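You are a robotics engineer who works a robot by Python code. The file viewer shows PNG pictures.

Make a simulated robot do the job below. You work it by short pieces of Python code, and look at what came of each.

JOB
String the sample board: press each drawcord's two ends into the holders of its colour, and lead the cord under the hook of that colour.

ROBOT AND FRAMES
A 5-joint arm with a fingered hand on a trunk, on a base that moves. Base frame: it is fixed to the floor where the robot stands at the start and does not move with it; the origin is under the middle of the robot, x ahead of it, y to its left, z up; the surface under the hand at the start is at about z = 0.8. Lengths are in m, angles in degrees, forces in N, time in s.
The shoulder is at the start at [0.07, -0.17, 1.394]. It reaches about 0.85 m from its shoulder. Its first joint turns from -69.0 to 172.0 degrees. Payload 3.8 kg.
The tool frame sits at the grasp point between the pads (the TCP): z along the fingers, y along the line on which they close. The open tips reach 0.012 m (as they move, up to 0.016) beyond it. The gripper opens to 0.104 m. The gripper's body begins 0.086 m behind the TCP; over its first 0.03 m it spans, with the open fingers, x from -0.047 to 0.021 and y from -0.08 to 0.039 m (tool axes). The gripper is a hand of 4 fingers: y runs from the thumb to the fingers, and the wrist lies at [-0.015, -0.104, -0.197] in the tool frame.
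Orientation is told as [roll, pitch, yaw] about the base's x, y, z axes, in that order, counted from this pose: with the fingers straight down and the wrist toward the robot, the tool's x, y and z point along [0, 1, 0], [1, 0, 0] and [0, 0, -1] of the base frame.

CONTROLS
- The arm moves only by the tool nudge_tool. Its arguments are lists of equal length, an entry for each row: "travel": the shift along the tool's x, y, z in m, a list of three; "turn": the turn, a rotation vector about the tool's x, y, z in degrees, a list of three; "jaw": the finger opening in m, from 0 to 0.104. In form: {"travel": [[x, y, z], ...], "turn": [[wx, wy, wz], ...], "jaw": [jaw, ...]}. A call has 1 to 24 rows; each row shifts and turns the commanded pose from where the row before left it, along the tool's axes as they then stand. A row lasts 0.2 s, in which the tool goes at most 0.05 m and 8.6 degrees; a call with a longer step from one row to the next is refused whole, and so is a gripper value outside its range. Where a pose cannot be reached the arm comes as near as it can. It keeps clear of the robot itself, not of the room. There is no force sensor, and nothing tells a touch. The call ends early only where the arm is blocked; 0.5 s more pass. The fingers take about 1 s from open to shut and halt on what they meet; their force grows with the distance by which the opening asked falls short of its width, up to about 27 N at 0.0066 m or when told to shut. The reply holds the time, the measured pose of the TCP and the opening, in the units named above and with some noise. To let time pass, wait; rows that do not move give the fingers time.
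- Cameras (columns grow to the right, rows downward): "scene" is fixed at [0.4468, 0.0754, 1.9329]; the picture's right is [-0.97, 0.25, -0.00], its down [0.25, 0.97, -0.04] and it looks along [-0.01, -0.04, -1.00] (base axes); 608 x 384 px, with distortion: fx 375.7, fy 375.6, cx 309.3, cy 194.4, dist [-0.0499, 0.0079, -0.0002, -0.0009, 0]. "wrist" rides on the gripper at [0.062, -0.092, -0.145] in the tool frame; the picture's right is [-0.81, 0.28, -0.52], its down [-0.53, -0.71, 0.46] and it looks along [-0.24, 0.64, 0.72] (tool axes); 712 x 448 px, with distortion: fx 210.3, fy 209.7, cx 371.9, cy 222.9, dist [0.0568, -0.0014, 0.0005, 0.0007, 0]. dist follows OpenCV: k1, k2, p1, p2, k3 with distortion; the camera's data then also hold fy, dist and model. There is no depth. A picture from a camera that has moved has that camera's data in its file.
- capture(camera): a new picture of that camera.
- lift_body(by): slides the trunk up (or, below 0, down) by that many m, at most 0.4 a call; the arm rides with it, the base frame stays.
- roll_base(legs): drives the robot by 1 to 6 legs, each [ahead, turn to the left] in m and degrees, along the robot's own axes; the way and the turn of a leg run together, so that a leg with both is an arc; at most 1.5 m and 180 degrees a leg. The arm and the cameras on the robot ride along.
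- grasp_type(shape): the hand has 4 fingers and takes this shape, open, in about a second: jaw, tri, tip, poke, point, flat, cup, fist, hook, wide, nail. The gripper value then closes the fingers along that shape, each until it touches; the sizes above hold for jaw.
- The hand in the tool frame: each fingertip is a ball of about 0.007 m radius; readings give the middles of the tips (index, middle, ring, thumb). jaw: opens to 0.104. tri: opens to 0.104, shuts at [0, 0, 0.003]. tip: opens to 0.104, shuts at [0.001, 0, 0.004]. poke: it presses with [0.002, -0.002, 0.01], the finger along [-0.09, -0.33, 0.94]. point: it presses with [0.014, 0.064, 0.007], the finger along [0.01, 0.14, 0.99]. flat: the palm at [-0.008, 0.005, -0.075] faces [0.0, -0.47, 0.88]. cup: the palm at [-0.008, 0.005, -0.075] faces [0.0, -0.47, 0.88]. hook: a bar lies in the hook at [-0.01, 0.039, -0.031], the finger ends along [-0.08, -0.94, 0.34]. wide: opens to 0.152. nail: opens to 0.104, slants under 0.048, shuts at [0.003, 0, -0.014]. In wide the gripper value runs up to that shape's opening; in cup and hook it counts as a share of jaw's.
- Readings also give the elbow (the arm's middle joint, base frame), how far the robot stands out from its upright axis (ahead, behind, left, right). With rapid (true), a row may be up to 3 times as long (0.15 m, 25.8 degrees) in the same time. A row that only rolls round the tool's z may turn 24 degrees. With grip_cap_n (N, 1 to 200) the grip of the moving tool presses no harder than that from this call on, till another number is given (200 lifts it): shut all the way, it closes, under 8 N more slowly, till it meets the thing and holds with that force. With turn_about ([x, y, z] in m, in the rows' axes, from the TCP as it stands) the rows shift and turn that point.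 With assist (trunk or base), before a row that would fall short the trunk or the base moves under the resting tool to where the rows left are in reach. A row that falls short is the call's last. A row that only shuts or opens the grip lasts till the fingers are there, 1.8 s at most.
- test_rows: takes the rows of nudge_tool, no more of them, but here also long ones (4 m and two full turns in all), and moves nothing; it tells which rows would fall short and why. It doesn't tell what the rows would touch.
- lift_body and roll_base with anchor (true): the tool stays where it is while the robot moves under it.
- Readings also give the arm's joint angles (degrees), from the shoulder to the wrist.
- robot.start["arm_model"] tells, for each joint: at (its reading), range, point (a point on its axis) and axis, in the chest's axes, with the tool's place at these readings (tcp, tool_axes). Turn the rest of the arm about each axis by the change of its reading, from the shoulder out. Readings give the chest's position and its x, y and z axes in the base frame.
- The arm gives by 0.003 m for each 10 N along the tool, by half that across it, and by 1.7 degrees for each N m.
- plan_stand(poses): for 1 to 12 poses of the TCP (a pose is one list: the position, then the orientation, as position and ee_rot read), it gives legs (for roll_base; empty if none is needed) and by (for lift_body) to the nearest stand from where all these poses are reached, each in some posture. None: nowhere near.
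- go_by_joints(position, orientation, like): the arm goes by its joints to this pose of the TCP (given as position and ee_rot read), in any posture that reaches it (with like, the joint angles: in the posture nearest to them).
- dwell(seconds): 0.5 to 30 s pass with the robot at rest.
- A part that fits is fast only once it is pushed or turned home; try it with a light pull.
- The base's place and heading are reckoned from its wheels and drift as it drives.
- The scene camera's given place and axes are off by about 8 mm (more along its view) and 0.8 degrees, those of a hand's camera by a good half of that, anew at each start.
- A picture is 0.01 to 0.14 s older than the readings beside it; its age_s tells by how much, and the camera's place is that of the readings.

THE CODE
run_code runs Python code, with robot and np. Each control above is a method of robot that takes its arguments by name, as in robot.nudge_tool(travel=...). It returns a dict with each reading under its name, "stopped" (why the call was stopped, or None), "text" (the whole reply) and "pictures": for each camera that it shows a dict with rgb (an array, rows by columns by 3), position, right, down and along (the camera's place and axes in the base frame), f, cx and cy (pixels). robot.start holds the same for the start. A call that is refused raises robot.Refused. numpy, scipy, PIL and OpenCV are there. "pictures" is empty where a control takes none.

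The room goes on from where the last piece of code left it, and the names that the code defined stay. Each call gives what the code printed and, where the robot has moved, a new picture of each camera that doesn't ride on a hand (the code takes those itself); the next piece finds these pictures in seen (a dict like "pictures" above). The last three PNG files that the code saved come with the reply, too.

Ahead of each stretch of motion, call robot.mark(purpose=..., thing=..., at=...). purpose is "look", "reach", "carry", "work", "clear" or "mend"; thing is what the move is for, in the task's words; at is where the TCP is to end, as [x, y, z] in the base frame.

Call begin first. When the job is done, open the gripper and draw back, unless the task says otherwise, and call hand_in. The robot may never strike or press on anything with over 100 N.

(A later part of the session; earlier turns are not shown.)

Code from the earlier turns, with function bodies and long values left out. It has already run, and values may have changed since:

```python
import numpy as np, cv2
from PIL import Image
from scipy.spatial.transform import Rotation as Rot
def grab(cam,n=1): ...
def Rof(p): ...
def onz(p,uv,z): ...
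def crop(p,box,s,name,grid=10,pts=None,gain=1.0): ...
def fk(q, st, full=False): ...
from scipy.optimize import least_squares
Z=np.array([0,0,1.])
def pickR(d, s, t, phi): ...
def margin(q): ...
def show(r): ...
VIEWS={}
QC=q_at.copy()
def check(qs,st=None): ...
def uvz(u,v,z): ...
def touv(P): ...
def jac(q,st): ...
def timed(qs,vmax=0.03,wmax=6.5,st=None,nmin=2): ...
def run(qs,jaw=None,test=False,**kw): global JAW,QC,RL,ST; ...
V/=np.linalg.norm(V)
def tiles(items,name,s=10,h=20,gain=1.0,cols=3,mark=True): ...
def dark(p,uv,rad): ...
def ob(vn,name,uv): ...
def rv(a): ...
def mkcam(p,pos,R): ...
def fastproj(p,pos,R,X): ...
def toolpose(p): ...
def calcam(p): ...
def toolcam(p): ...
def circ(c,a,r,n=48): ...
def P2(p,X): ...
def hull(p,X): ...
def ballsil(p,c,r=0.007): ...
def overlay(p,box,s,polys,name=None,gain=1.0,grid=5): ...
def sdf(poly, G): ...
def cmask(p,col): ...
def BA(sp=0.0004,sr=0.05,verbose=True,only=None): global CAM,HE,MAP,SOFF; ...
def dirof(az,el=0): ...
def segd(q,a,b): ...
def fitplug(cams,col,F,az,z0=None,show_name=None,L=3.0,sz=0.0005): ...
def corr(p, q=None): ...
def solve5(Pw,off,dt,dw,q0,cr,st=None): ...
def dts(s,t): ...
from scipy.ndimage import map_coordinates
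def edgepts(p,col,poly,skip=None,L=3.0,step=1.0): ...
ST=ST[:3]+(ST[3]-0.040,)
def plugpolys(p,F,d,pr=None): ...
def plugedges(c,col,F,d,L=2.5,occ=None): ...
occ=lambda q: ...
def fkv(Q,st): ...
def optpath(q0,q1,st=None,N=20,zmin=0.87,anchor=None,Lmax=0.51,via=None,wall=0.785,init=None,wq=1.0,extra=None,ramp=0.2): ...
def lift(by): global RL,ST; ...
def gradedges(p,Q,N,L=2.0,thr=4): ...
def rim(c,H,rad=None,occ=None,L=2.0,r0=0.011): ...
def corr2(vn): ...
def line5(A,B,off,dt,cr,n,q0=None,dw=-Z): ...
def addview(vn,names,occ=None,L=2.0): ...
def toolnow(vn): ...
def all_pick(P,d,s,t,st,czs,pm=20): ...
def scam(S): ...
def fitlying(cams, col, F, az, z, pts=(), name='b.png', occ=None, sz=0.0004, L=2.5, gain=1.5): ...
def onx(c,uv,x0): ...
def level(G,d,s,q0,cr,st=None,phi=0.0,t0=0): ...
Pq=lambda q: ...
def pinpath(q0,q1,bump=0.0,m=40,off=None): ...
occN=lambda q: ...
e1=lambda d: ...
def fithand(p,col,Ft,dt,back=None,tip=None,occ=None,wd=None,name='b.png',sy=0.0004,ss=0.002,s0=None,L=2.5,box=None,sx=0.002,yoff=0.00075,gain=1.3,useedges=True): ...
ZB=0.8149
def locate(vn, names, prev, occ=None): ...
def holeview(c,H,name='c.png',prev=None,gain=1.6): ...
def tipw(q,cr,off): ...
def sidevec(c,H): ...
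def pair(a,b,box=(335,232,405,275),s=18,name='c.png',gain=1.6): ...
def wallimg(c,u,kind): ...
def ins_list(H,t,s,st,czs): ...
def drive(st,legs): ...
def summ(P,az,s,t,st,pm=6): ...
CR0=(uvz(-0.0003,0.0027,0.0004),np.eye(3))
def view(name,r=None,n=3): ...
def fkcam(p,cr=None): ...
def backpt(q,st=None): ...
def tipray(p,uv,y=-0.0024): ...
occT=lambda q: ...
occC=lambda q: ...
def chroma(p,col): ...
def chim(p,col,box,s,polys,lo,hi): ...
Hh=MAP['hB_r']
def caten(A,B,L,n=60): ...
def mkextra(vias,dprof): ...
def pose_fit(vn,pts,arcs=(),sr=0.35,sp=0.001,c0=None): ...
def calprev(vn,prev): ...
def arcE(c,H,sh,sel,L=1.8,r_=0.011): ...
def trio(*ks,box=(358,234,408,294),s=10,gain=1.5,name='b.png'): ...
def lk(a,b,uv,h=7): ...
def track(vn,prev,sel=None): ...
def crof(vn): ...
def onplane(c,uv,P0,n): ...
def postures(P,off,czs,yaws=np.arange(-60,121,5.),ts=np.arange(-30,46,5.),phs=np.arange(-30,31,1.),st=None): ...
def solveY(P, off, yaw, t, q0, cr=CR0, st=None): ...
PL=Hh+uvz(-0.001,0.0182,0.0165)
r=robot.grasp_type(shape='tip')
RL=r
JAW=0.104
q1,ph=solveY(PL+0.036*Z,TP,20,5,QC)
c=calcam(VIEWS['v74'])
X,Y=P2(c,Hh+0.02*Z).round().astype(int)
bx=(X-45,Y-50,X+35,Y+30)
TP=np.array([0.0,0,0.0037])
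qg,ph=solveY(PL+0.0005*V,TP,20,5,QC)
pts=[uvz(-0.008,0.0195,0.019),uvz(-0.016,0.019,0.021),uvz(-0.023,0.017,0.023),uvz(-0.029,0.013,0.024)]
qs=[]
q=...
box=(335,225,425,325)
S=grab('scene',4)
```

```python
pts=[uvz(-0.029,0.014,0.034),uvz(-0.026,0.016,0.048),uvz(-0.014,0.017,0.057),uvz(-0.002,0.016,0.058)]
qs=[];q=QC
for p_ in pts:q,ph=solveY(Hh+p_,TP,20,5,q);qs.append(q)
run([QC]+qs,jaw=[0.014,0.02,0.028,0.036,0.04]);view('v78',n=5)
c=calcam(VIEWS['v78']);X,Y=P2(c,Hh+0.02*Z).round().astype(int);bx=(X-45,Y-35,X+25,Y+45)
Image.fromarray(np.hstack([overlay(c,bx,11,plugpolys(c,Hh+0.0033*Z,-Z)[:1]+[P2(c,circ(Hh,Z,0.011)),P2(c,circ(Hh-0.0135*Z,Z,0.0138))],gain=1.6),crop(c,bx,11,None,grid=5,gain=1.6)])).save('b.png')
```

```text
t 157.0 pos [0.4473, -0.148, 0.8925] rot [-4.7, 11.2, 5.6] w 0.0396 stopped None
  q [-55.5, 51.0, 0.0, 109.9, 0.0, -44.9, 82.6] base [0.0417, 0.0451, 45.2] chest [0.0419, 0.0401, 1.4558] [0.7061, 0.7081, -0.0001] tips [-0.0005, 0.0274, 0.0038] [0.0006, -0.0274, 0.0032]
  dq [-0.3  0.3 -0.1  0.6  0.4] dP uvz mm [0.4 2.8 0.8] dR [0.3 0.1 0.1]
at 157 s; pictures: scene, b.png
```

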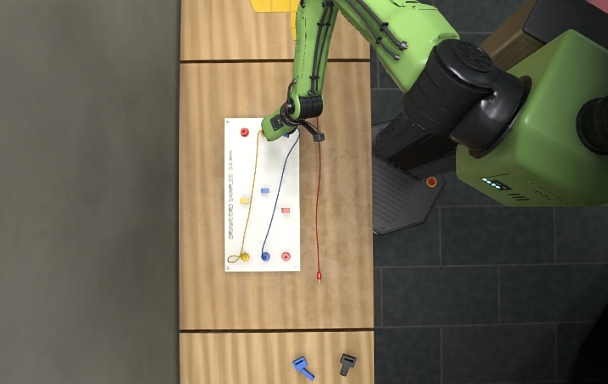

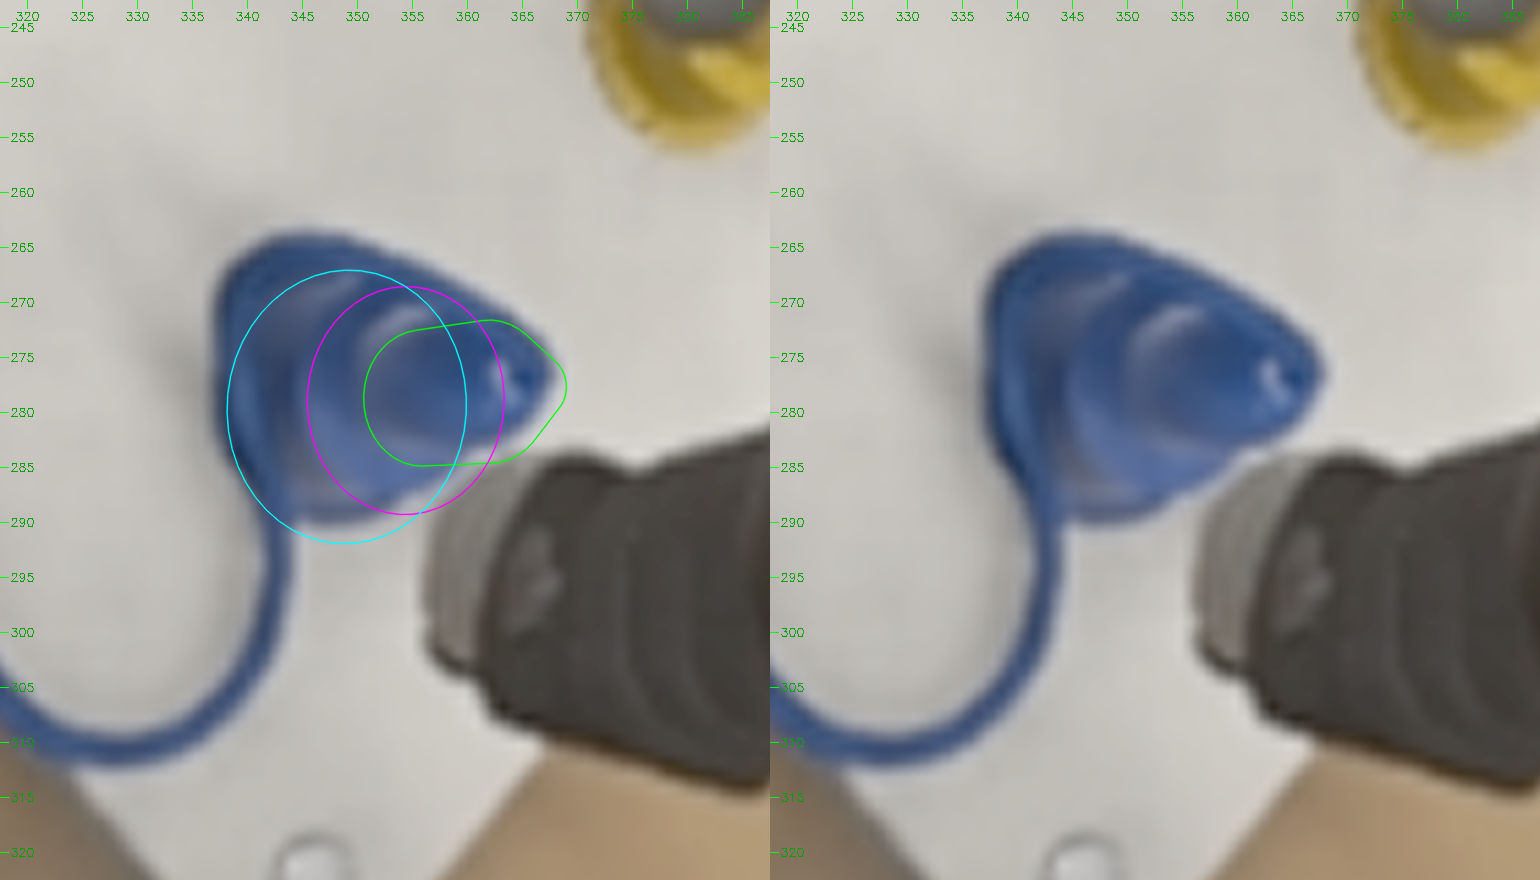

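```python
cr=(uvz(0.0005,0.0015,0.0002),np.eye(3))
qg,ph=solveY(Hh+0.0185*Z,TP,55,0,QC,cr);print(qg,ph)
qm,ph=solveY(Hh+0.045*Z+0.003*V,TP,48,1,qg,cr);print(qm,ph)
PATH=np.vstack([pinpath(QC,qm,off=TP),pinpath(qm,qg,off=TP)[1:]])
qs=timed(PATH,vmax=0.012,wmax=7);print(np.c_[qs.round(0),np.array([touv(tipw(q,cr,TP)-Hh)*1000 for q in qs]).round(1)])
robot.mark(purpose='reach',thing='blue right end, to press it home',at=fk(qg,ST)[0].tolist())
run(qs,jaw=list(np.interp(np.arange(len(qs)),[0,len(qs)-4],[0.036,0.025])));view('v79',n=4)
c=calcam(VIEWS['v79']);X,Y=P2(c,Hh+0.012*Z).round().astype(int);bx=(X-35,Y-35,X+35,Y+35)
Image.fromarray(np.hstack([overlay(c,bx,11,plugpolys(c,Hh+0.0033*Z,-Z)[:1]+[P2(c,circ(Hh,Z,0.011)),P2(c,circ(Hh-0.0135*Z,Z,0.0138))],gain=1.8),crop(c,bx,11,None,grid=5,gain=1.8)])).save('b.png')
```

```text
[-54.8945  47.3624  91.0283  -4.4444  51.2266] -4.127102882246013
[-59.1664  54.289  100.82   -18.2781  63.8782] -9.917027172070846
[[-56.   51.  109.  -43.   80.   -1.1  13.6  56.5]
 [-57.   52.  108.  -38.   77.   -0.9  11.4  54.1]
 [-58.   53.  106.  -32.   73.   -0.6   8.7  51.2]
 [-59.   54.  103.  -25.   68.   -0.3   5.8  48.1]
 [-59.   54.  101.  -18.   63.    0.    2.9  44.2]
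 [-57.   51.   97.  -12.   58.    0.    1.6  33. ]
 [-56.   49.   93.   -7.   54.    0.    0.6  23.5]
 [-55.   47.   91.   -4.   51.    0.   -0.   18.5]]
t 159.0 pos [0.4437, -0.1651, 0.8519] rot [-0.1, 4.1, 40.7] w 0.0231 stopped None
  q [-54.9, 47.2, 0.0, 90.9, 0.0, -4.3, 50.8] base [0.0417, 0.0451, 45.2] chest [0.0415, 0.04, 1.4558] [0.7061, 0.7081, 0.0001] tips [0.0, 0.0187, 0.0035] [-0.0004, -0.0205, 0.003]
  dq [-0.  -0.2 -0.1  0.1 -0.4] dP uvz mm [ 0.4  0.5 -0.6] dR [-0.1 -0.1  0.3]
at 159 s; pictures: scene, b.png
```

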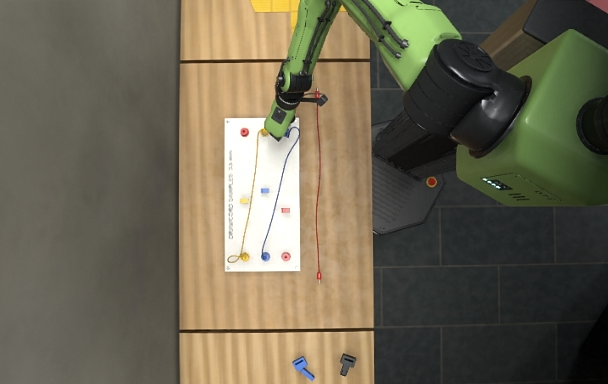

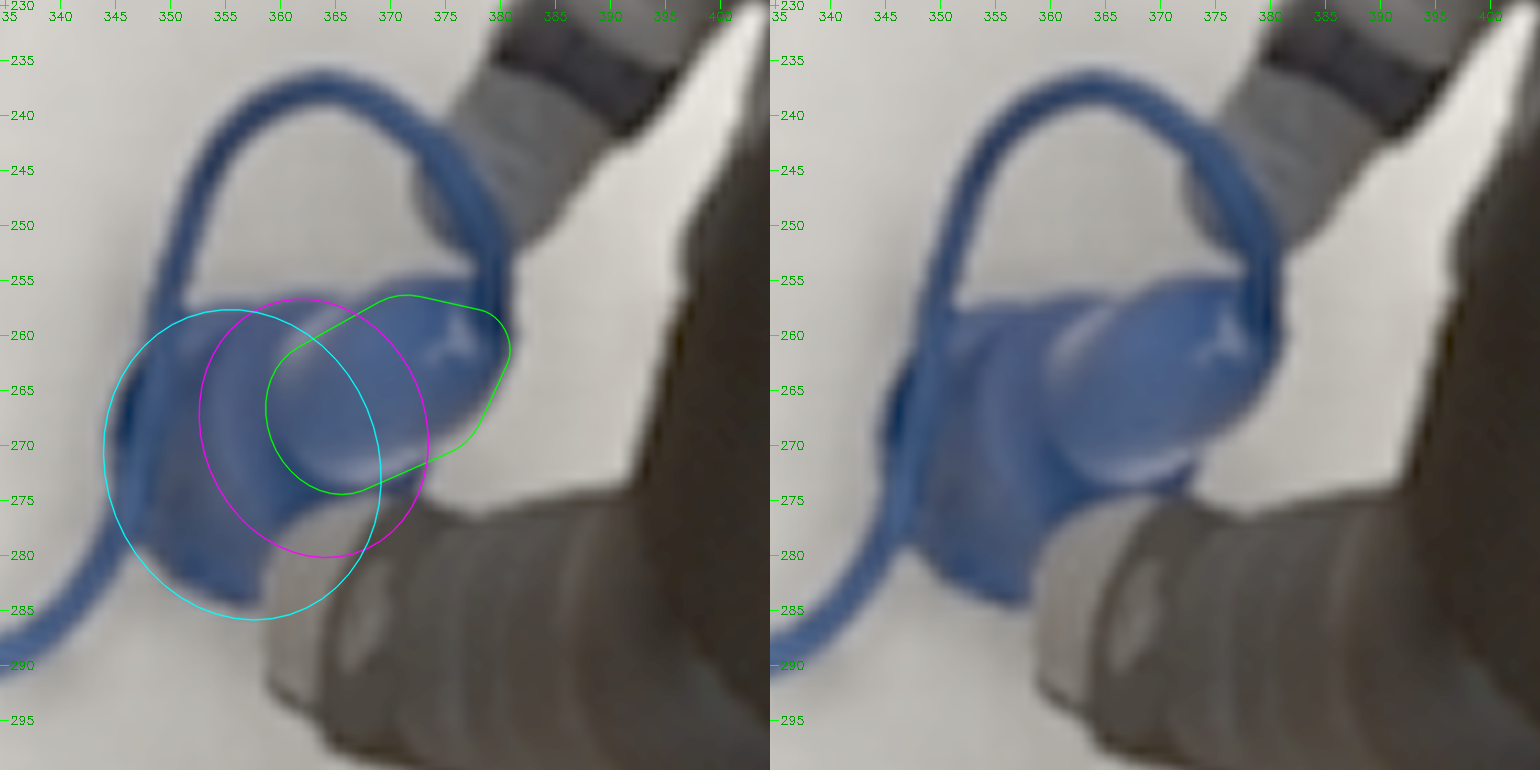

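```python
uvp=P2(c,Hh+0.0173*Z)+[0.3,-1.1];Xp=onz(c,uvp,Hh[2]+0.0173);P,R=toolpose(VIEWS['v79'])
off=Xp-(P+R@TP);print('plug - pinch',1000*touv(off),1000*R.T@off)
A=tipw(QC,cr,TP);B=A+np.r_[off[:2],0]*0.9
q1,ph=solveY(B,TP,55,0,QC,cr)
robot.mark(purpose='work',thing='press blue right end home',at=(fk(q1,ST)[0]-0.009*Z).tolist())
run([q1,q1],jaw=[JAW,0.0],grip_cap_n=18);view('v80',n=3);print(RL['fingertips'])
qs=[];q=QC
for i in range(1,5):q,ph=solveY(B-0.0018*i*Z,TP,55,0,q,cr);qs.append(q)
run(qs);view('v81',n=3)
Image.fromarray(np.hstack([crop(VIEWS[k],bx,11,None,grid=5,gain=1.8) for k in ('v80','v81')])).save('b.png')
```

```text
plug - pinch [ 0.206   0.9259 -1.1718] [0.36   0.9613 1.1042]
t 160.5 pos [0.4446, -0.1633, 0.853] rot [-0.1, 4.1, 40.6] w 0.0089 stopped None
  q [-54.7, 47.1, 0.0, 90.8, 0.0, -4.4, 50.7] base [0.0417, 0.0451, 45.2] chest [0.0417, 0.04, 1.4558] [0.7061, 0.7081, 0.0] tips [0.0006, 0.0104, 0.0037] [-0.0003, -0.0123, 0.0018]
  dq [ 0.1 -0.2 -0.2  0.1 -0.5] dP uvz mm [0.6 1.6 0.5] dR [-0.1 -0.   0.2]
[[0.0006, 0.0104, 0.0037], [-0.0077, -0.004, -0.0512], [-0.0251, -0.0066, -0.0596], [-0.0003, -0.0123, 0.0018]]
t 161.6 pos [0.4448, -0.1614, 0.8466] rot [0.1, 2.7, 40.7] w 0.0089 stopped None
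  q [-53.5, 45.6, 0.0, 88.8, 0.0, -2.2, 49.3] base [0.0417, 0.0451, 45.2] chest [0.0412, 0.0419, 1.4557] [0.7062, 0.708, 0.0005] tips [0.0012, 0.0104, 0.005] [-0.0016, -0.0117, 0.0022]
  dq [-0.1  0.1 -0.1  0.3  0. ] dP uvz mm [0.4 3.6 1.3] dR [ 0.2 -0.1  0.3]
at 162 s; pictures: scene, b.png
```

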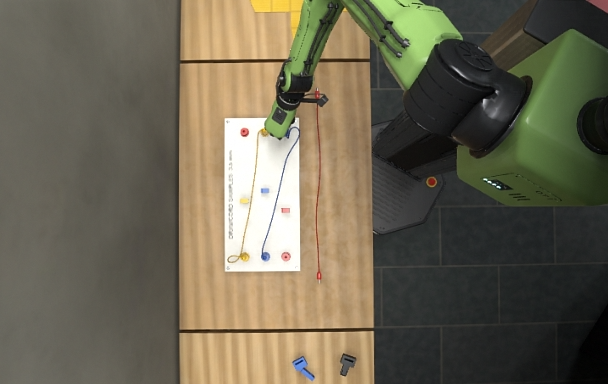

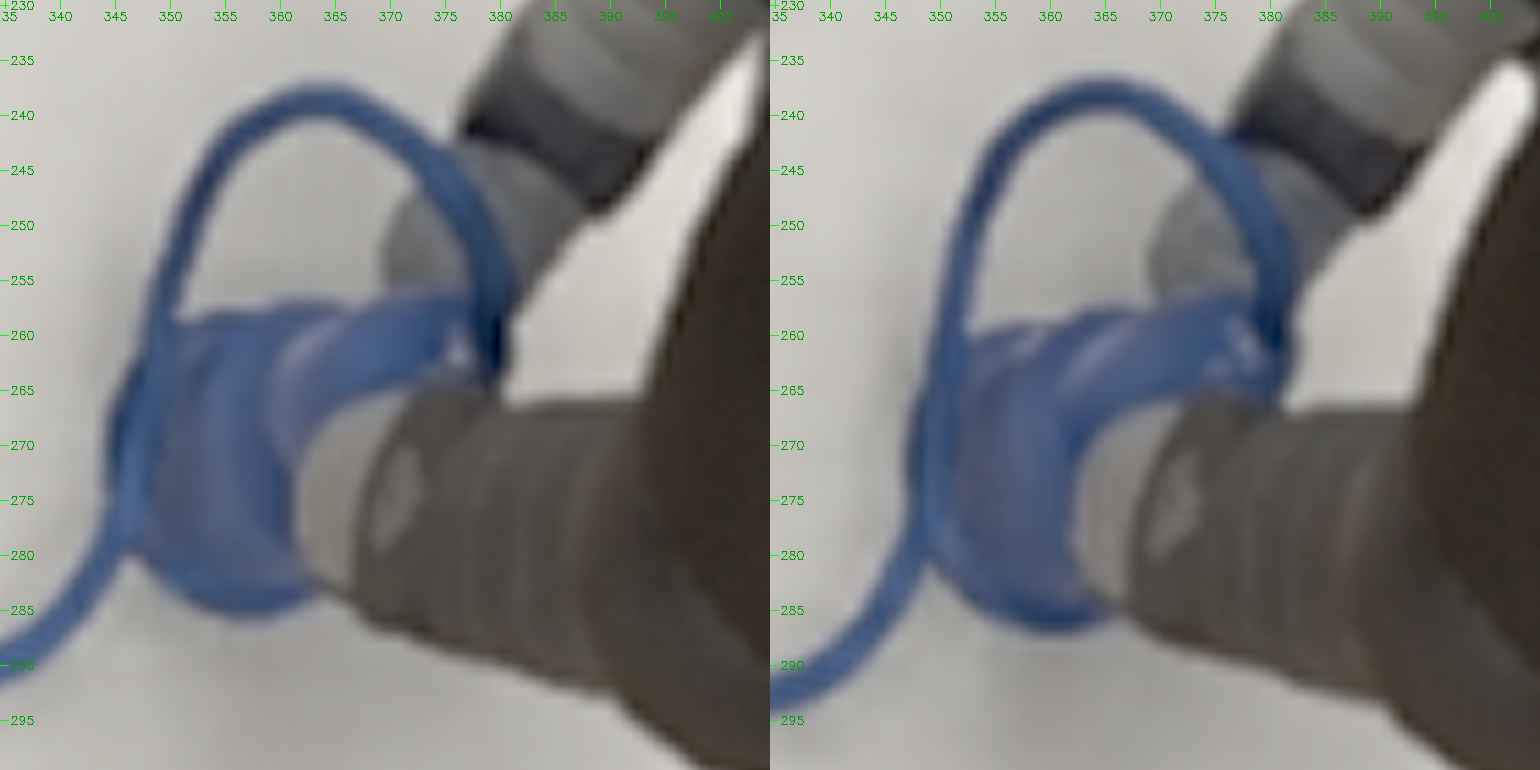

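```python
qs=[];q=QC
for i in range(1,4):q,ph=solveY(B-(0.0072+0.0015*i)*Z-0.0003*i*V,TP,55,0,q,cr);qs.append(q)
run(qs);view('v82',n=3)
Image.fromarray(np.hstack([crop(VIEWS[k],bx,11,None,grid=5,gain=1.8) for k in ('v81','v82')])).save('b.png')
```

```text
t 162.3 pos [0.4457, -0.1614, 0.8455] rot [-0.1, 2.2, 40.7] w 0.0092 stopped None
  q [-53.0, 45.1, 0.0, 88.1, 0.0, -1.5, 48.6] base [0.0417, 0.0451, 45.2] chest [0.0391, 0.0413, 1.4558] [0.7062, 0.7081, 0.0008] tips [0.0012, 0.0104, 0.005] [-0.0008, -0.0135, 0.0015]
  dq [-0.3  0.7  0.7 -0.3  0.4] dP uvz mm [1.3 4.7 4.7] dR [-0.  -0.1  0.3]
at 162 s; pictures: scene, b.png
```

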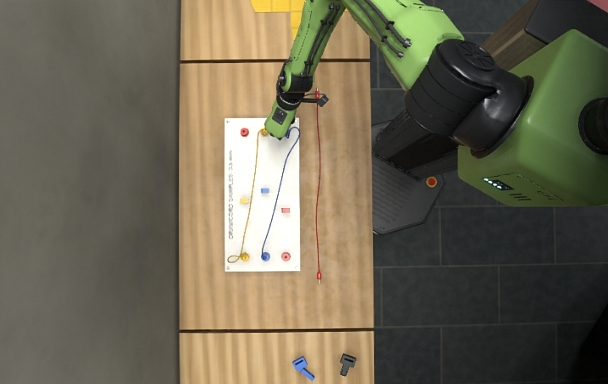

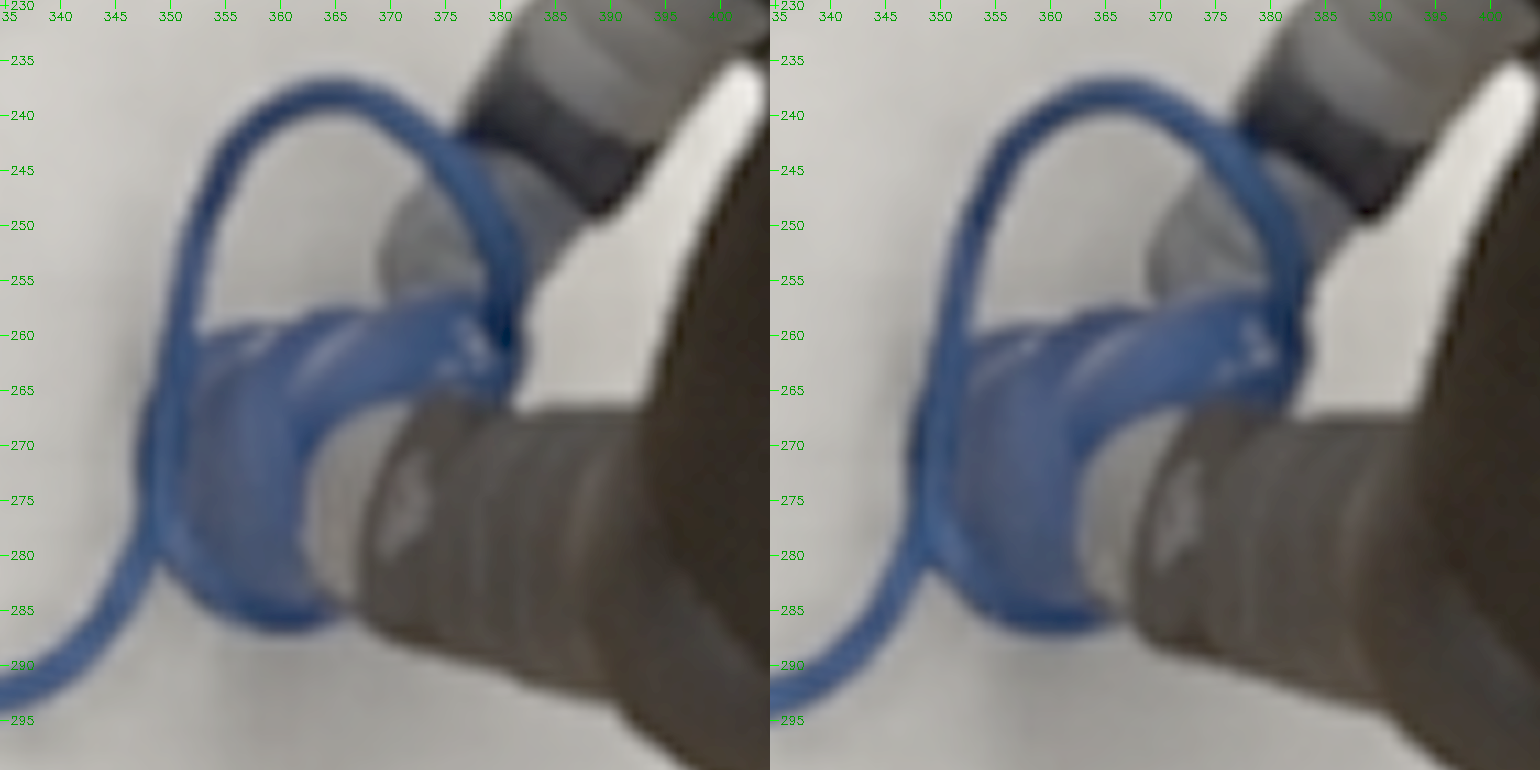

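```python
def regfl(vn,sel,H=None,it=3,zf=0.0135,rf=0.0138):
    H=Hh if H is None else H;c=calcam(VIEWS[vn])
    for i in range(it):
        E=arcE(c,H-zf*Z,[0,0],sel,L=2.0 if i==0 else 1.3,r_=rf)
        R0=Rof(c);f=lambda x:np.r_[sdf(P2(mkcam(c,c['position'],R0@rv([x[0],x[1],0])),circ(H-zf*Z,Z,rf,72)),E)/0.3,x/0.01]
        x=least_squares(f,[0,0],x_scale=0.001,loss='soft_l1').x;c=mkcam(c,c['position'],R0@rv([x[0],x[1],0]))
    return c
T=[]
for k,sel,g in (('v79',lambda Q:((Q[:,1]>280)&(Q[:,0]<358)&(Q[:,0]>348))|((Q[:,0]<347)&(Q[:,1]<273)&(Q[:,1]>264))|((Q[:,1]<260)&(Q[:,0]>352)&(Q[:,0]<357)),0.0033),
                ('v82',lambda Q:((Q[:,1]>282)&(Q[:,0]<363)&(Q[:,0]>351))|((Q[:,0]<350)&(Q[:,1]<275)&(Q[:,1]>267))|((Q[:,1]<263)&(Q[:,0]>354)&(Q[:,0]<359)),0.0)):
    c=regfl(k,sel)
    T.append(overlay(c,(340,245,390,292),15,[plugpolys(c,Hh,-Z)[0],P2(c,circ(Hh,Z,0.011)),P2(c,circ(Hh-0.0135*Z,Z,0.0138)),plugpolys(c,Hh+0.0033*Z,-Z)[0]],gain=1.8))
Image.fromarray(np.hstack(T)).save('b.png')
```

```text
at 162 s; pictures: b.png
```

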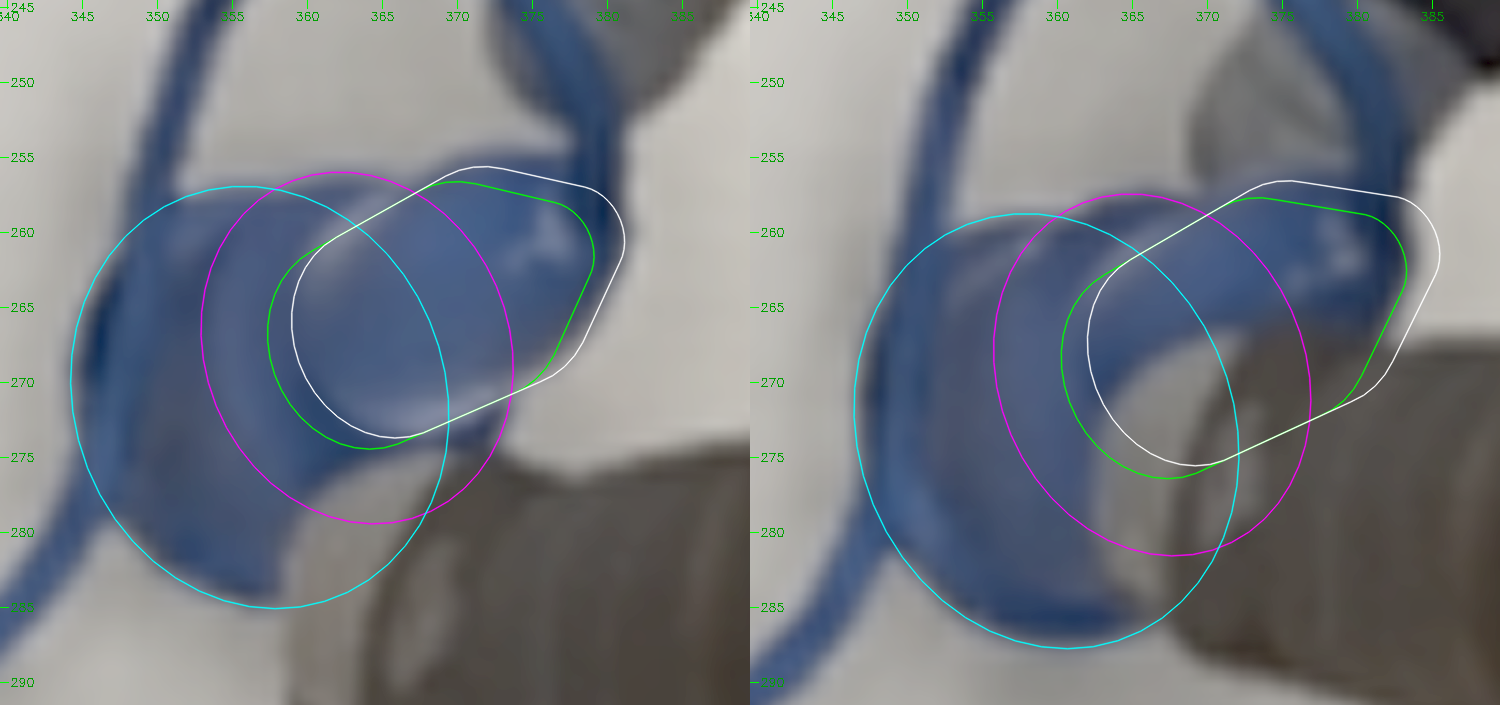

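```python
Sx=grab('scene',6);sc=scam(Sx)
def cordu(S,v0,u0,u1,z=0.8167,col=None):
    c=scam(S);us=np.arange(u0,u1,0.0005);Q=P2(c,np.array([uvz(u,v0,z) for u in us]))
    g=map_coordinates(S['f32'].mean(-1),[Q[:,1],Q[:,0]],order=1);w=np.clip(np.median(g)-g-0.4*(np.median(g)-g.min()),0,None);return (us@w/w.sum()).round(4)
print('blue',[(v,cordu(Sx,v,0.48 if v<0.17 else 0.495,0.515 if v<0.17 else 0.535)) for v in (0.11,0.132,0.154,0.18,0.22)])
print('yellow',[(v,cordu(Sx,v,0.555,0.582 if 0.15<v<0.18 else 0.595)) for v in (0.11,0.142,0.164,0.186,0.21)])
c=calcam(VIEWS['v74'])
HKc={'B':(0.533,0.132),'Y':(0.596,0.164),'R':(0.471,0.195)}
def hookpoly(c,k):
    u,v=HKc[k];return P2(c,np.array([uvz(u+a*0.013,v+b*0.0075,0.835) for a,b in ((-1,-1),(1,-1),(1,1),(-1,1))]))
overlay(sc,(232,178,298,222),16,[hookpoly(sc,k) for k in 'BYR'],name='c.png')
for nm,P in (('B0',uvz(0.483,0.132,0.8225)),('B1',uvz(0.535,0.132,0.8225)),('Y0',uvz(0.563,0.164,0.8225)),('Y1',uvz(0.60,0.164,0.8225))):
    o=postures(P,TP,[1.37,1.41,1.455],yaws=[70,80,90,100],ts=np.arange(-10,41,2.),phs=np.arange(-30,31,0.5))
    print(nm)
    for cz in (1.37,1.41,1.455):
        for yw in (70,80,90,100):
            oo=[x for x in o if x[0]==cz and x[1]==yw]
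            if oo:b=min(oo,key=lambda x:abs(x[3]));print('  ',cz,yw,b[2],b[3],b[4])
```

```text
blue [(0.11, np.float64(0.4862)), (0.132, np.float64(0.4902)), (0.154, np.float64(0.4961)), (0.18, np.float64(0.503)), (0.22, np.float64(0.5134))]
yellow [(0.11, np.float64(0.5687)), (0.142, np.float64(0.5734)), (0.164, np.float64(0.5767)), (0.186, np.float64(0.5802)), (0.21, np.float64(0.5844))]
B0
   1.37 70 20.0 -0.5 [-36.  34. 112. -39.  12.]
   1.37 80 24.0 1.5 [-38.  35. 111. -30.   5.]
   1.37 90 30.0 1.5 [-40.  35. 109. -22.  -6.]
   1.37 100 38.0 -2.0 [-41.  34. 108. -18. -20.]
   1.41 70 20.0 -1.0 [-32.  28. 103. -34.   6.]
   1.41 80 26.0 -1.0 [-34.  28. 103. -28.  -5.]
   1.41 90 32.0 1.5 [-36.  29. 100. -16. -14.]
   1.41 100 40.0 4.5 [-37.  29.  95.  -1. -23.]
   1.455 70 20.0 -1.0 [-28.  24.  92. -26.   1.]
   1.455 80 26.0 1.5 [-30.  24.  90. -17.  -9.]
   1.455 90 34.0 -2.5 [-30.  23.  90. -14. -23.]
   1.455 100 40.0 -17.5 [-28.  20.  92. -26. -44.]
B1
   1.37 70 24.0 0.0 [-32.  38. 106. -37.  13.]
   1.37 80 28.0 1.5 [-34.  39. 105. -27.   5.]
   1.37 90 34.0 0.0 [-36.  39. 103. -21.  -5.]
   1.37 100 40.0 0.5 [-37.  40. 100. -10. -14.]
   1.41 70 24.0 -0.5 [-28.  32.  97. -31.   7.]
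   1.41 80 30.0 -1.5 [-29.  32.  97. -26.  -5.]
   1.41 90 36.0 -0.5 [-31.  32.  94. -16. -14.]
   1.455 70 24.0 -1.0 [-24.  27.  86. -24.   1.]
   1.455 80 30.0 0.0 [-25.  27.  85. -16.  -9.]
   1.455 90 38.0 -7.5 [-25.  25.  85. -17. -26.]
   1.455 100 40.0 -29.5 [-20.  22.  87. -39. -50.]
Y0
   1.37 70 28.0 -1.0 [-23.  33. 102. -41.   4.]
   1.37 80 32.0 2.0 [-27.  35. 100. -29.  -2.]
   1.37 90 38.0 2.0 [-29.  36.  98. -19. -11.]
   1.37 100 40.0 19.0 [-30.  38.  85.  15.  -6.]
   1.41 70 26.0 1.5 [-22.  30.  92. -30.   3.]
   1.41 80 32.0 2.0 [-23.  30.  91. -22.  -7.]
   1.41 90 40.0 -2.0 [-24.  29.  90. -18. -21.]
   1.455 70 26.0 0.0 [-17.  26.  81. -24.  -3.]
   1.455 80 32.0 3.0 [-19.  26.  79. -13. -11.]
   1.455 90 40.0 5.0 [-20.  25.  74.   0. -21.]
Y1
   1.37 70 30.0 1.0 [-21.  36.  96. -35.   5.]
   1.37 80 36.0 -0.5 [-23.  36.  96. -29.  -5.]
   1.37 90 40.0 4.5 [-26.  38.  92. -13.  -9.]
   1.41 70 30.0 -1.0 [-17.  31.  87. -31.  -1.]
   1.41 80 36.0 -1.0 [-19.  31.  86. -23. -11.]
   1.41 90 40.0 9.5 [-22.  33.  79.   1. -12.]
   1.455 70 28.0 2.5 [-14.  27.  74. -18.  -2.]
   1.455 80 36.0 -2.5 [-14.  27.  74. -17. -17.]
   1.455 90 40.0 -28.5 [ -7.  23.  75. -41. -45.]
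at 162 s; pictures: c.png
```

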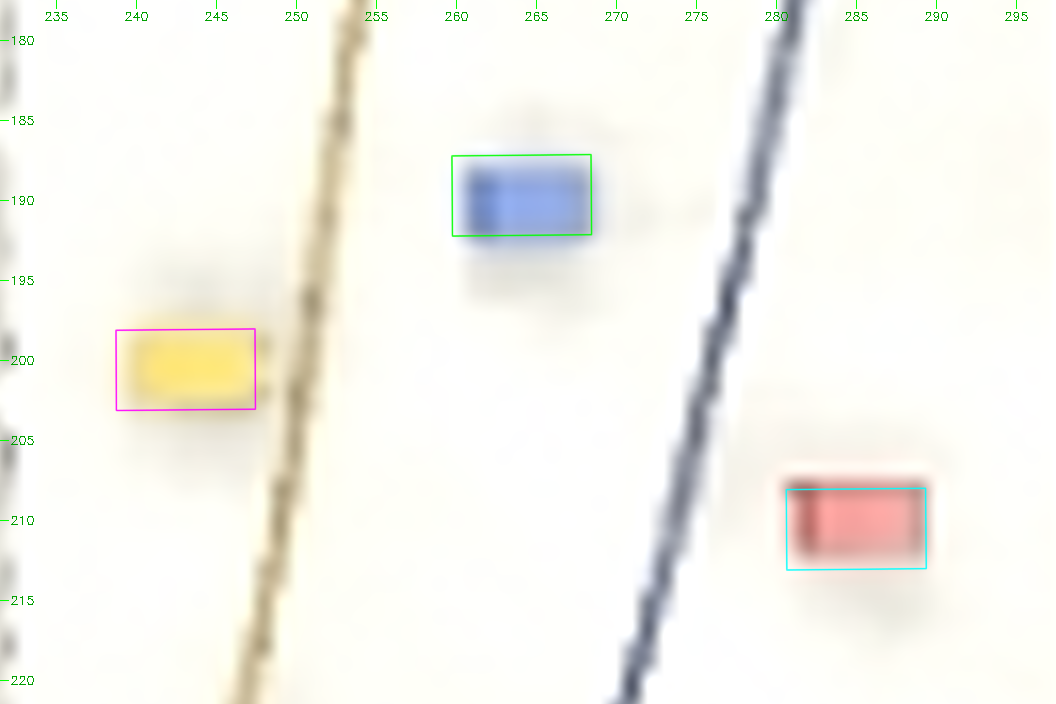

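```python
def solveL(P,off,yaw,q0,cr=CR0,st=None,phi=0.0,t0=25):
    st=st or ST;d=dirof(np.radians(yaw-90))
    def f(x):
        p,R=fk(x[:5],st);return np.r_[p+cr[0]+R@off-P,0.2*Rot.from_matrix(R.T@pickR(d,-1,x[5],phi)).as_rotvec()]
    s=least_squares(f,np.r_[q0,t0],x_scale=50,xtol=1e-12,ftol=1e-14,gtol=1e-14)
    if np.linalg.norm(s.fun)>2e-4 or margin(s.x[:5])<2:print('WARN',s.fun,s.x)
    return s.x[:5],s.x[5]
robot.mark(purpose='work',thing='light pull on blue right end',at=(fk(QC,ST)[0]+0.007*Z).tolist())
qs=[];q=QC
for dz in (0.0085,0.0048):q,ph=solveY(B-dz*Z,TP,55,0,q,cr);qs.append(q)
run(qs);view('v83',n=3)
Image.fromarray(np.hstack([crop(VIEWS[k],bx,11,None,grid=5,gain=1.8) for k in ('v82','v83')])).save('b.png')
crH=(uvz(0.0004,0.0022,0.0002),np.eye(3));ZF=ZB+0.0070
qB0,t=solveL(uvz(0.4775,0.1335,ZF),TP,76,np.array([-29,24,91,-20,-5.]),crH);print(qB0,t)
qBa,t=solveL(uvz(0.4765,0.1335,ZF+0.012),TP,76,qB0,crH)
qup,ph=solveY(B+0.03*Z,TP,55,0,QC,cr)
HANDPTS=np.array([[0,0.028,0.0105],[0,-0.028,0.0105],[0.012,0.055,-0.04],[-0.011,0.025,-0.012],[-0.035,0.025,-0.02],[-0.047,0.04,-0.07],[0.024,0.04,-0.086],[-0.047,-0.08,-0.116],[0.021,-0.08,-0.116],[0.018,-0.045,-0.018],[0.08,-0.092,-0.145]]);HPT=HANDPTS
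PATH=np.vstack([pinpath(QC,qup,off=TP)[:-1],optpath(qup,qBa,zmin=0.875,ramp=0.3,via=[(0.3,(0.472,-0.01,0.892),[100,50,150]),(0.85,(0.476,0.125,0.855),[150,150,60])])])
qs=timed(PATH,vmax=0.03,wmax=7)
print(np.c_[qs.round(0),check(qs)[:,:5].round(3)])
```

```text
t 163.2 pos [0.4451, -0.1612, 0.8472] rot [0.1, 3.1, 40.6] w 0.009 stopped None
  q [-53.8, 45.9, 0.0, 89.4, 0.0, -2.8, 49.6] base [0.0417, 0.0451, 45.2] chest [0.0428, 0.0413, 1.455] [0.7059, 0.7083, -0.0003] tips [0.0012, 0.0104, 0.005] [-0.0014, -0.012, 0.0022]
  dq [ 0.1 -0.2 -0.2  0.4 -0.3] dP uvz mm [ 0.6  3.8 -0.5] dR [ 0.2 -0.1  0.2]
[-29.6101  23.1777  91.8748 -21.522   -5.1815] 23.19555599977155
[[-56.     49.     93.     -6.     54.      0.471  -0.048   0.86    0.536   0.847]
 [-61.     56.     99.    -12.     60.      0.471  -0.047   0.882   0.538   0.868]
 [-59.     56.    101.    -14.     53.      0.471  -0.031   0.886   0.533   0.871]
 [-58.     54.    103.    -16.     46.      0.472  -0.012   0.889   0.527   0.876]
 [-55.     52.    105.    -17.     37.      0.473   0.013   0.892   0.521   0.88 ]
 [-51.     48.    106.    -19.     29.      0.474   0.041   0.894   0.516   0.883]
 [-47.     43.    106.    -20.     22.      0.475   0.069   0.893   0.511   0.883]
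 [-42.     37.    105.    -21.     14.      0.476   0.096   0.887   0.509   0.875]
 [-37.     31.    102.    -22.      7.      0.476   0.118   0.869   0.507   0.858]
 [-33.     26.     97.    -23.     -0.      0.475   0.129   0.849   0.506   0.838]
 [-31.     24.     95.    -24.     -4.      0.475   0.132   0.837   0.504   0.827]]
at 163 s; pictures: scene, b.png
```

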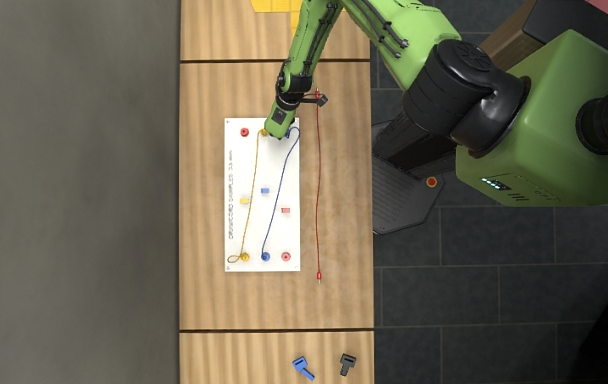

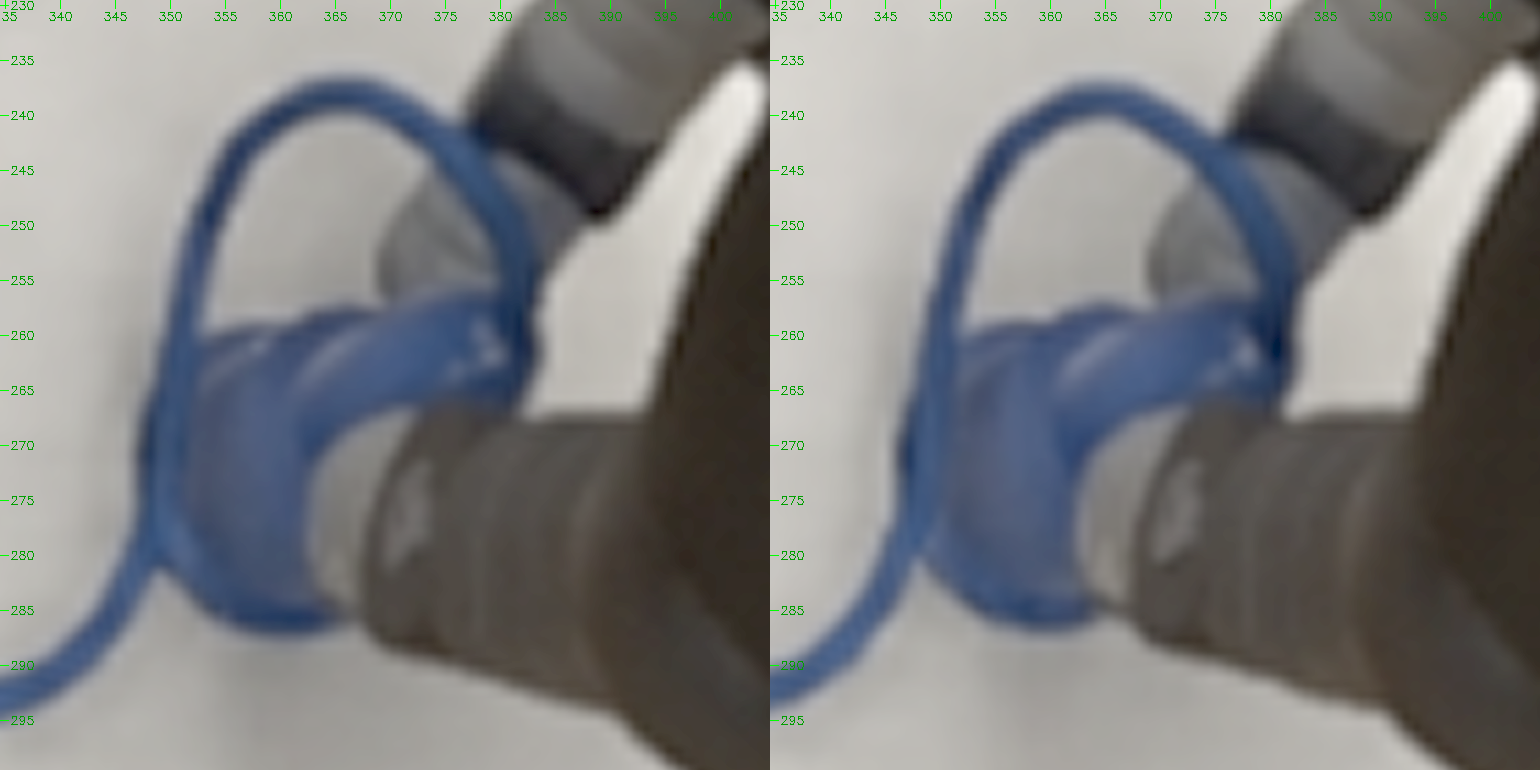

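```python
qup,ph=solveY(B+0.036*Z,TP,55,0,QC,cr)
PATH=np.vstack([pinpath(QC,qup,off=TP)[:-1],optpath(qup,qBa,zmin=0.878,ramp=0.3,via=[(0.3,(0.472,-0.005,0.895),[100,50,150]),(0.85,(0.476,0.125,0.855),[150,150,60])])])
qs=timed(PATH,vmax=0.03,wmax=7)
robot.mark(purpose='clear',thing='blue drawcord, right end',at=fk(qs[1],ST)[0].tolist())
run([QC]+list(qs[:2]),jaw=[0.024,0.026,0.028],grip_cap_n=8);view('v84',n=4)
robot.mark(purpose='reach',thing='blue drawcord, at its hook',at=fk(qB0,ST)[0].tolist())
run(list(qs[2:])+[(qBa+qB0)/2,qB0],jaw=[0.032]*len(qs));view('v85',n=4);print(RL['fingertips'])
c=calcam(VIEWS['v84']);X,Y=P2(c,Hh+0.012*Z).round().astype(int)
overlay(c,(X-25,Y-25,X+25,Y+25),15,[plugpolys(c,Hh,-Z)[0],P2(c,circ(Hh,Z,0.011)),P2(c,circ(Hh-0.0135*Z,Z,0.0138))],gain=1.8,name='b.png')
crop(VIEWS['v85'],(300,190,440,320),8,'a.png',gain=1.6);
```

```text
t 165.2 pos [0.4432, -0.1638, 0.8827] rot [0.1, 9.2, 40.2] w 0.0284 stopped None
  q [-60.8, 56.3, 0.0, 99.3, 0.0, -12.0, 60.6] base [0.0417, 0.0451, 45.2] chest [0.0413, 0.0408, 1.4561] [0.7061, 0.7081, 0.0005] tips [0.0006, 0.0217, 0.0048] [-0.0005, -0.0216, 0.0027]
  dq [-0.  -0.2  0.1 -0.3 -0.3] dP uvz mm [-0.8  0.5  0.2] dR [-0.2 -0.   0. ]
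t 167.7 pos [0.494, 0.009, 0.8268] rot [-23.2, -0.2, 61.6] w 0.0313 stopped None
  q [-29.8, 23.2, 0.0, 92.0, 0.0, -21.3, -5.2] base [0.0417, 0.0451, 45.2] chest [0.0415, 0.0412, 1.4562] [0.7061, 0.7081, 0.0002] tips [0.0006, 0.0217, 0.0048] [-0.0007, -0.0241, 0.0027]
  dq [-0.2  0.   0.1  0.2 -0. ] dP uvz mm [0.2 1.4 1.7] dR [ 0.2 -0.1  0.2]
[[0.0006, 0.0217, 0.0048], [-0.0093, -0.004, -0.0469], [-0.0253, -0.0069, -0.056], [-0.0007, -0.0241, 0.0027]]
at 168 s; pictures: scene, b.png, a.png
```

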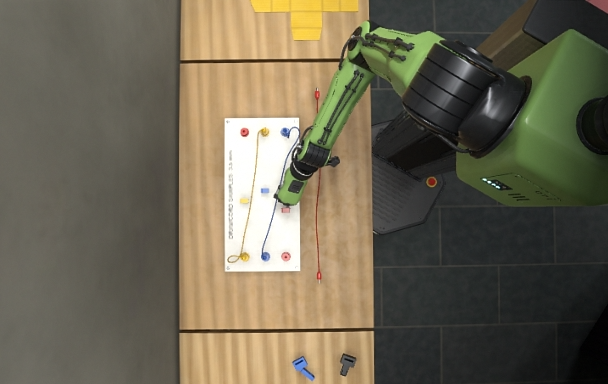

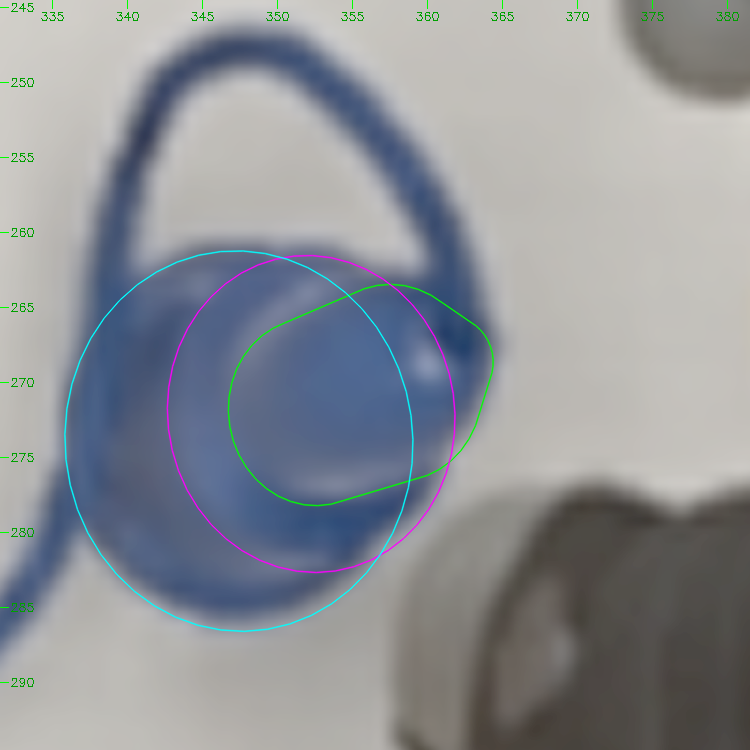

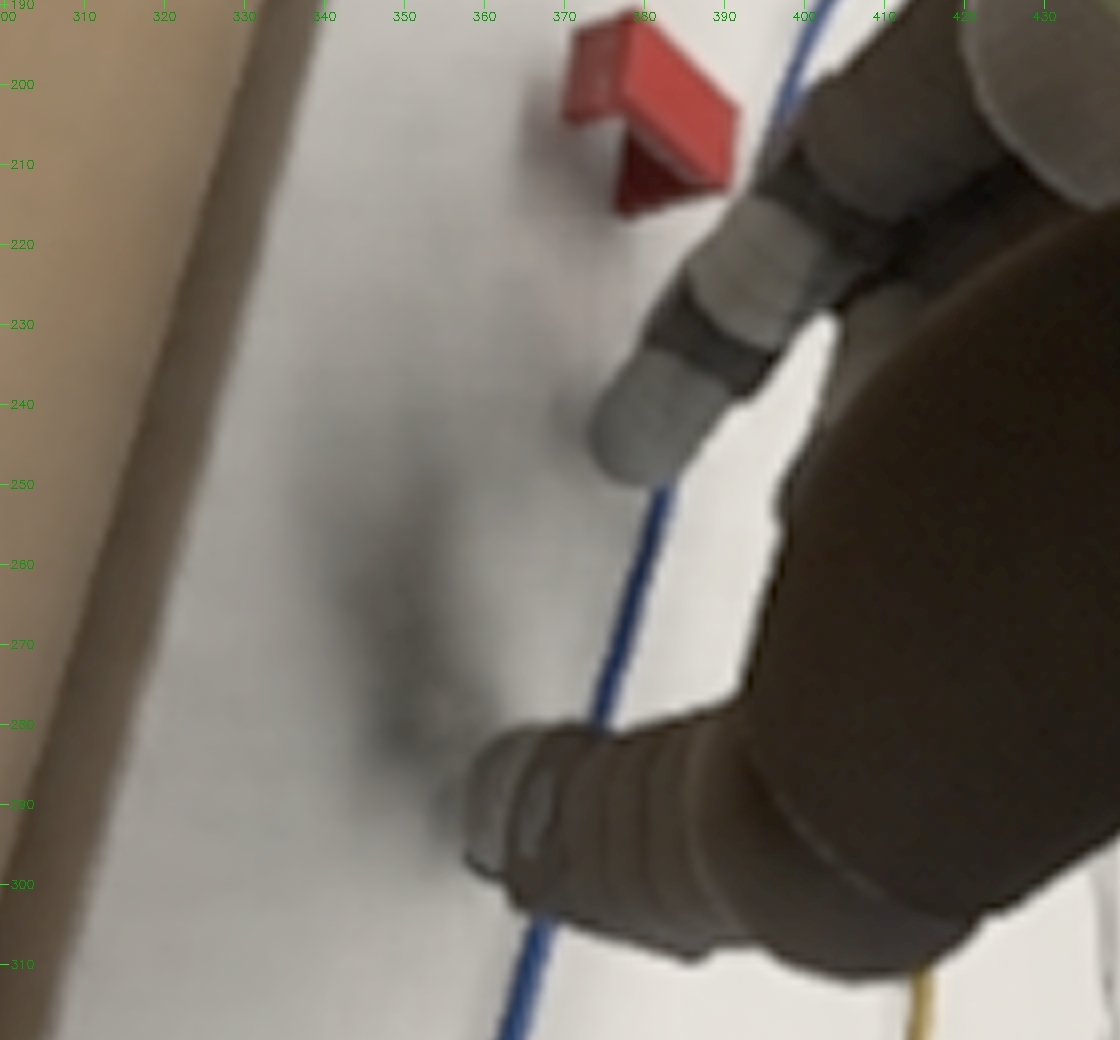

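```python
qs=[];q=QC
for u,yw in zip((0.482,0.491,0.501,0.511,0.520,0.528,0.533),np.linspace(76,82,7)):
    q,t=solveL(uvz(u,0.1335,ZF+0.0008),TP,yw,q,crH);qs.append(q)
print(t,q)
robot.mark(purpose='work',thing='lead blue drawcord under the blue hook',at=fk(q,ST)[0].tolist())
run(qs);view('v86',n=4)
crop(VIEWS['v86'],(300,190,440,320),8,'a.png',gain=1.6);
```

```text
31.208916318576897 [-25.7153  26.7177  84.5004 -14.5057 -11.4964]
t 169.5 pos [0.5459, -0.0043, 0.8262] rot [-31.3, 0.2, 67.8] w 0.0329 stopped None
  q [-25.9, 26.6, 0.0, 84.6, 0.0, -14.5, -11.9] base [0.0417, 0.0451, 45.2] chest [0.0413, 0.0413, 1.4561] [0.7061, 0.7081, 0.0002] tips [-0.0004, 0.0227, 0.0048] [0.0003, -0.0242, 0.003]
  dq [-0.2 -0.1  0.1  0.  -0.4] dP uvz mm [-1.3  1.6  0.5] dR [-0.2 -0.   0.4]
at 169 s; pictures: scene, a.png
```

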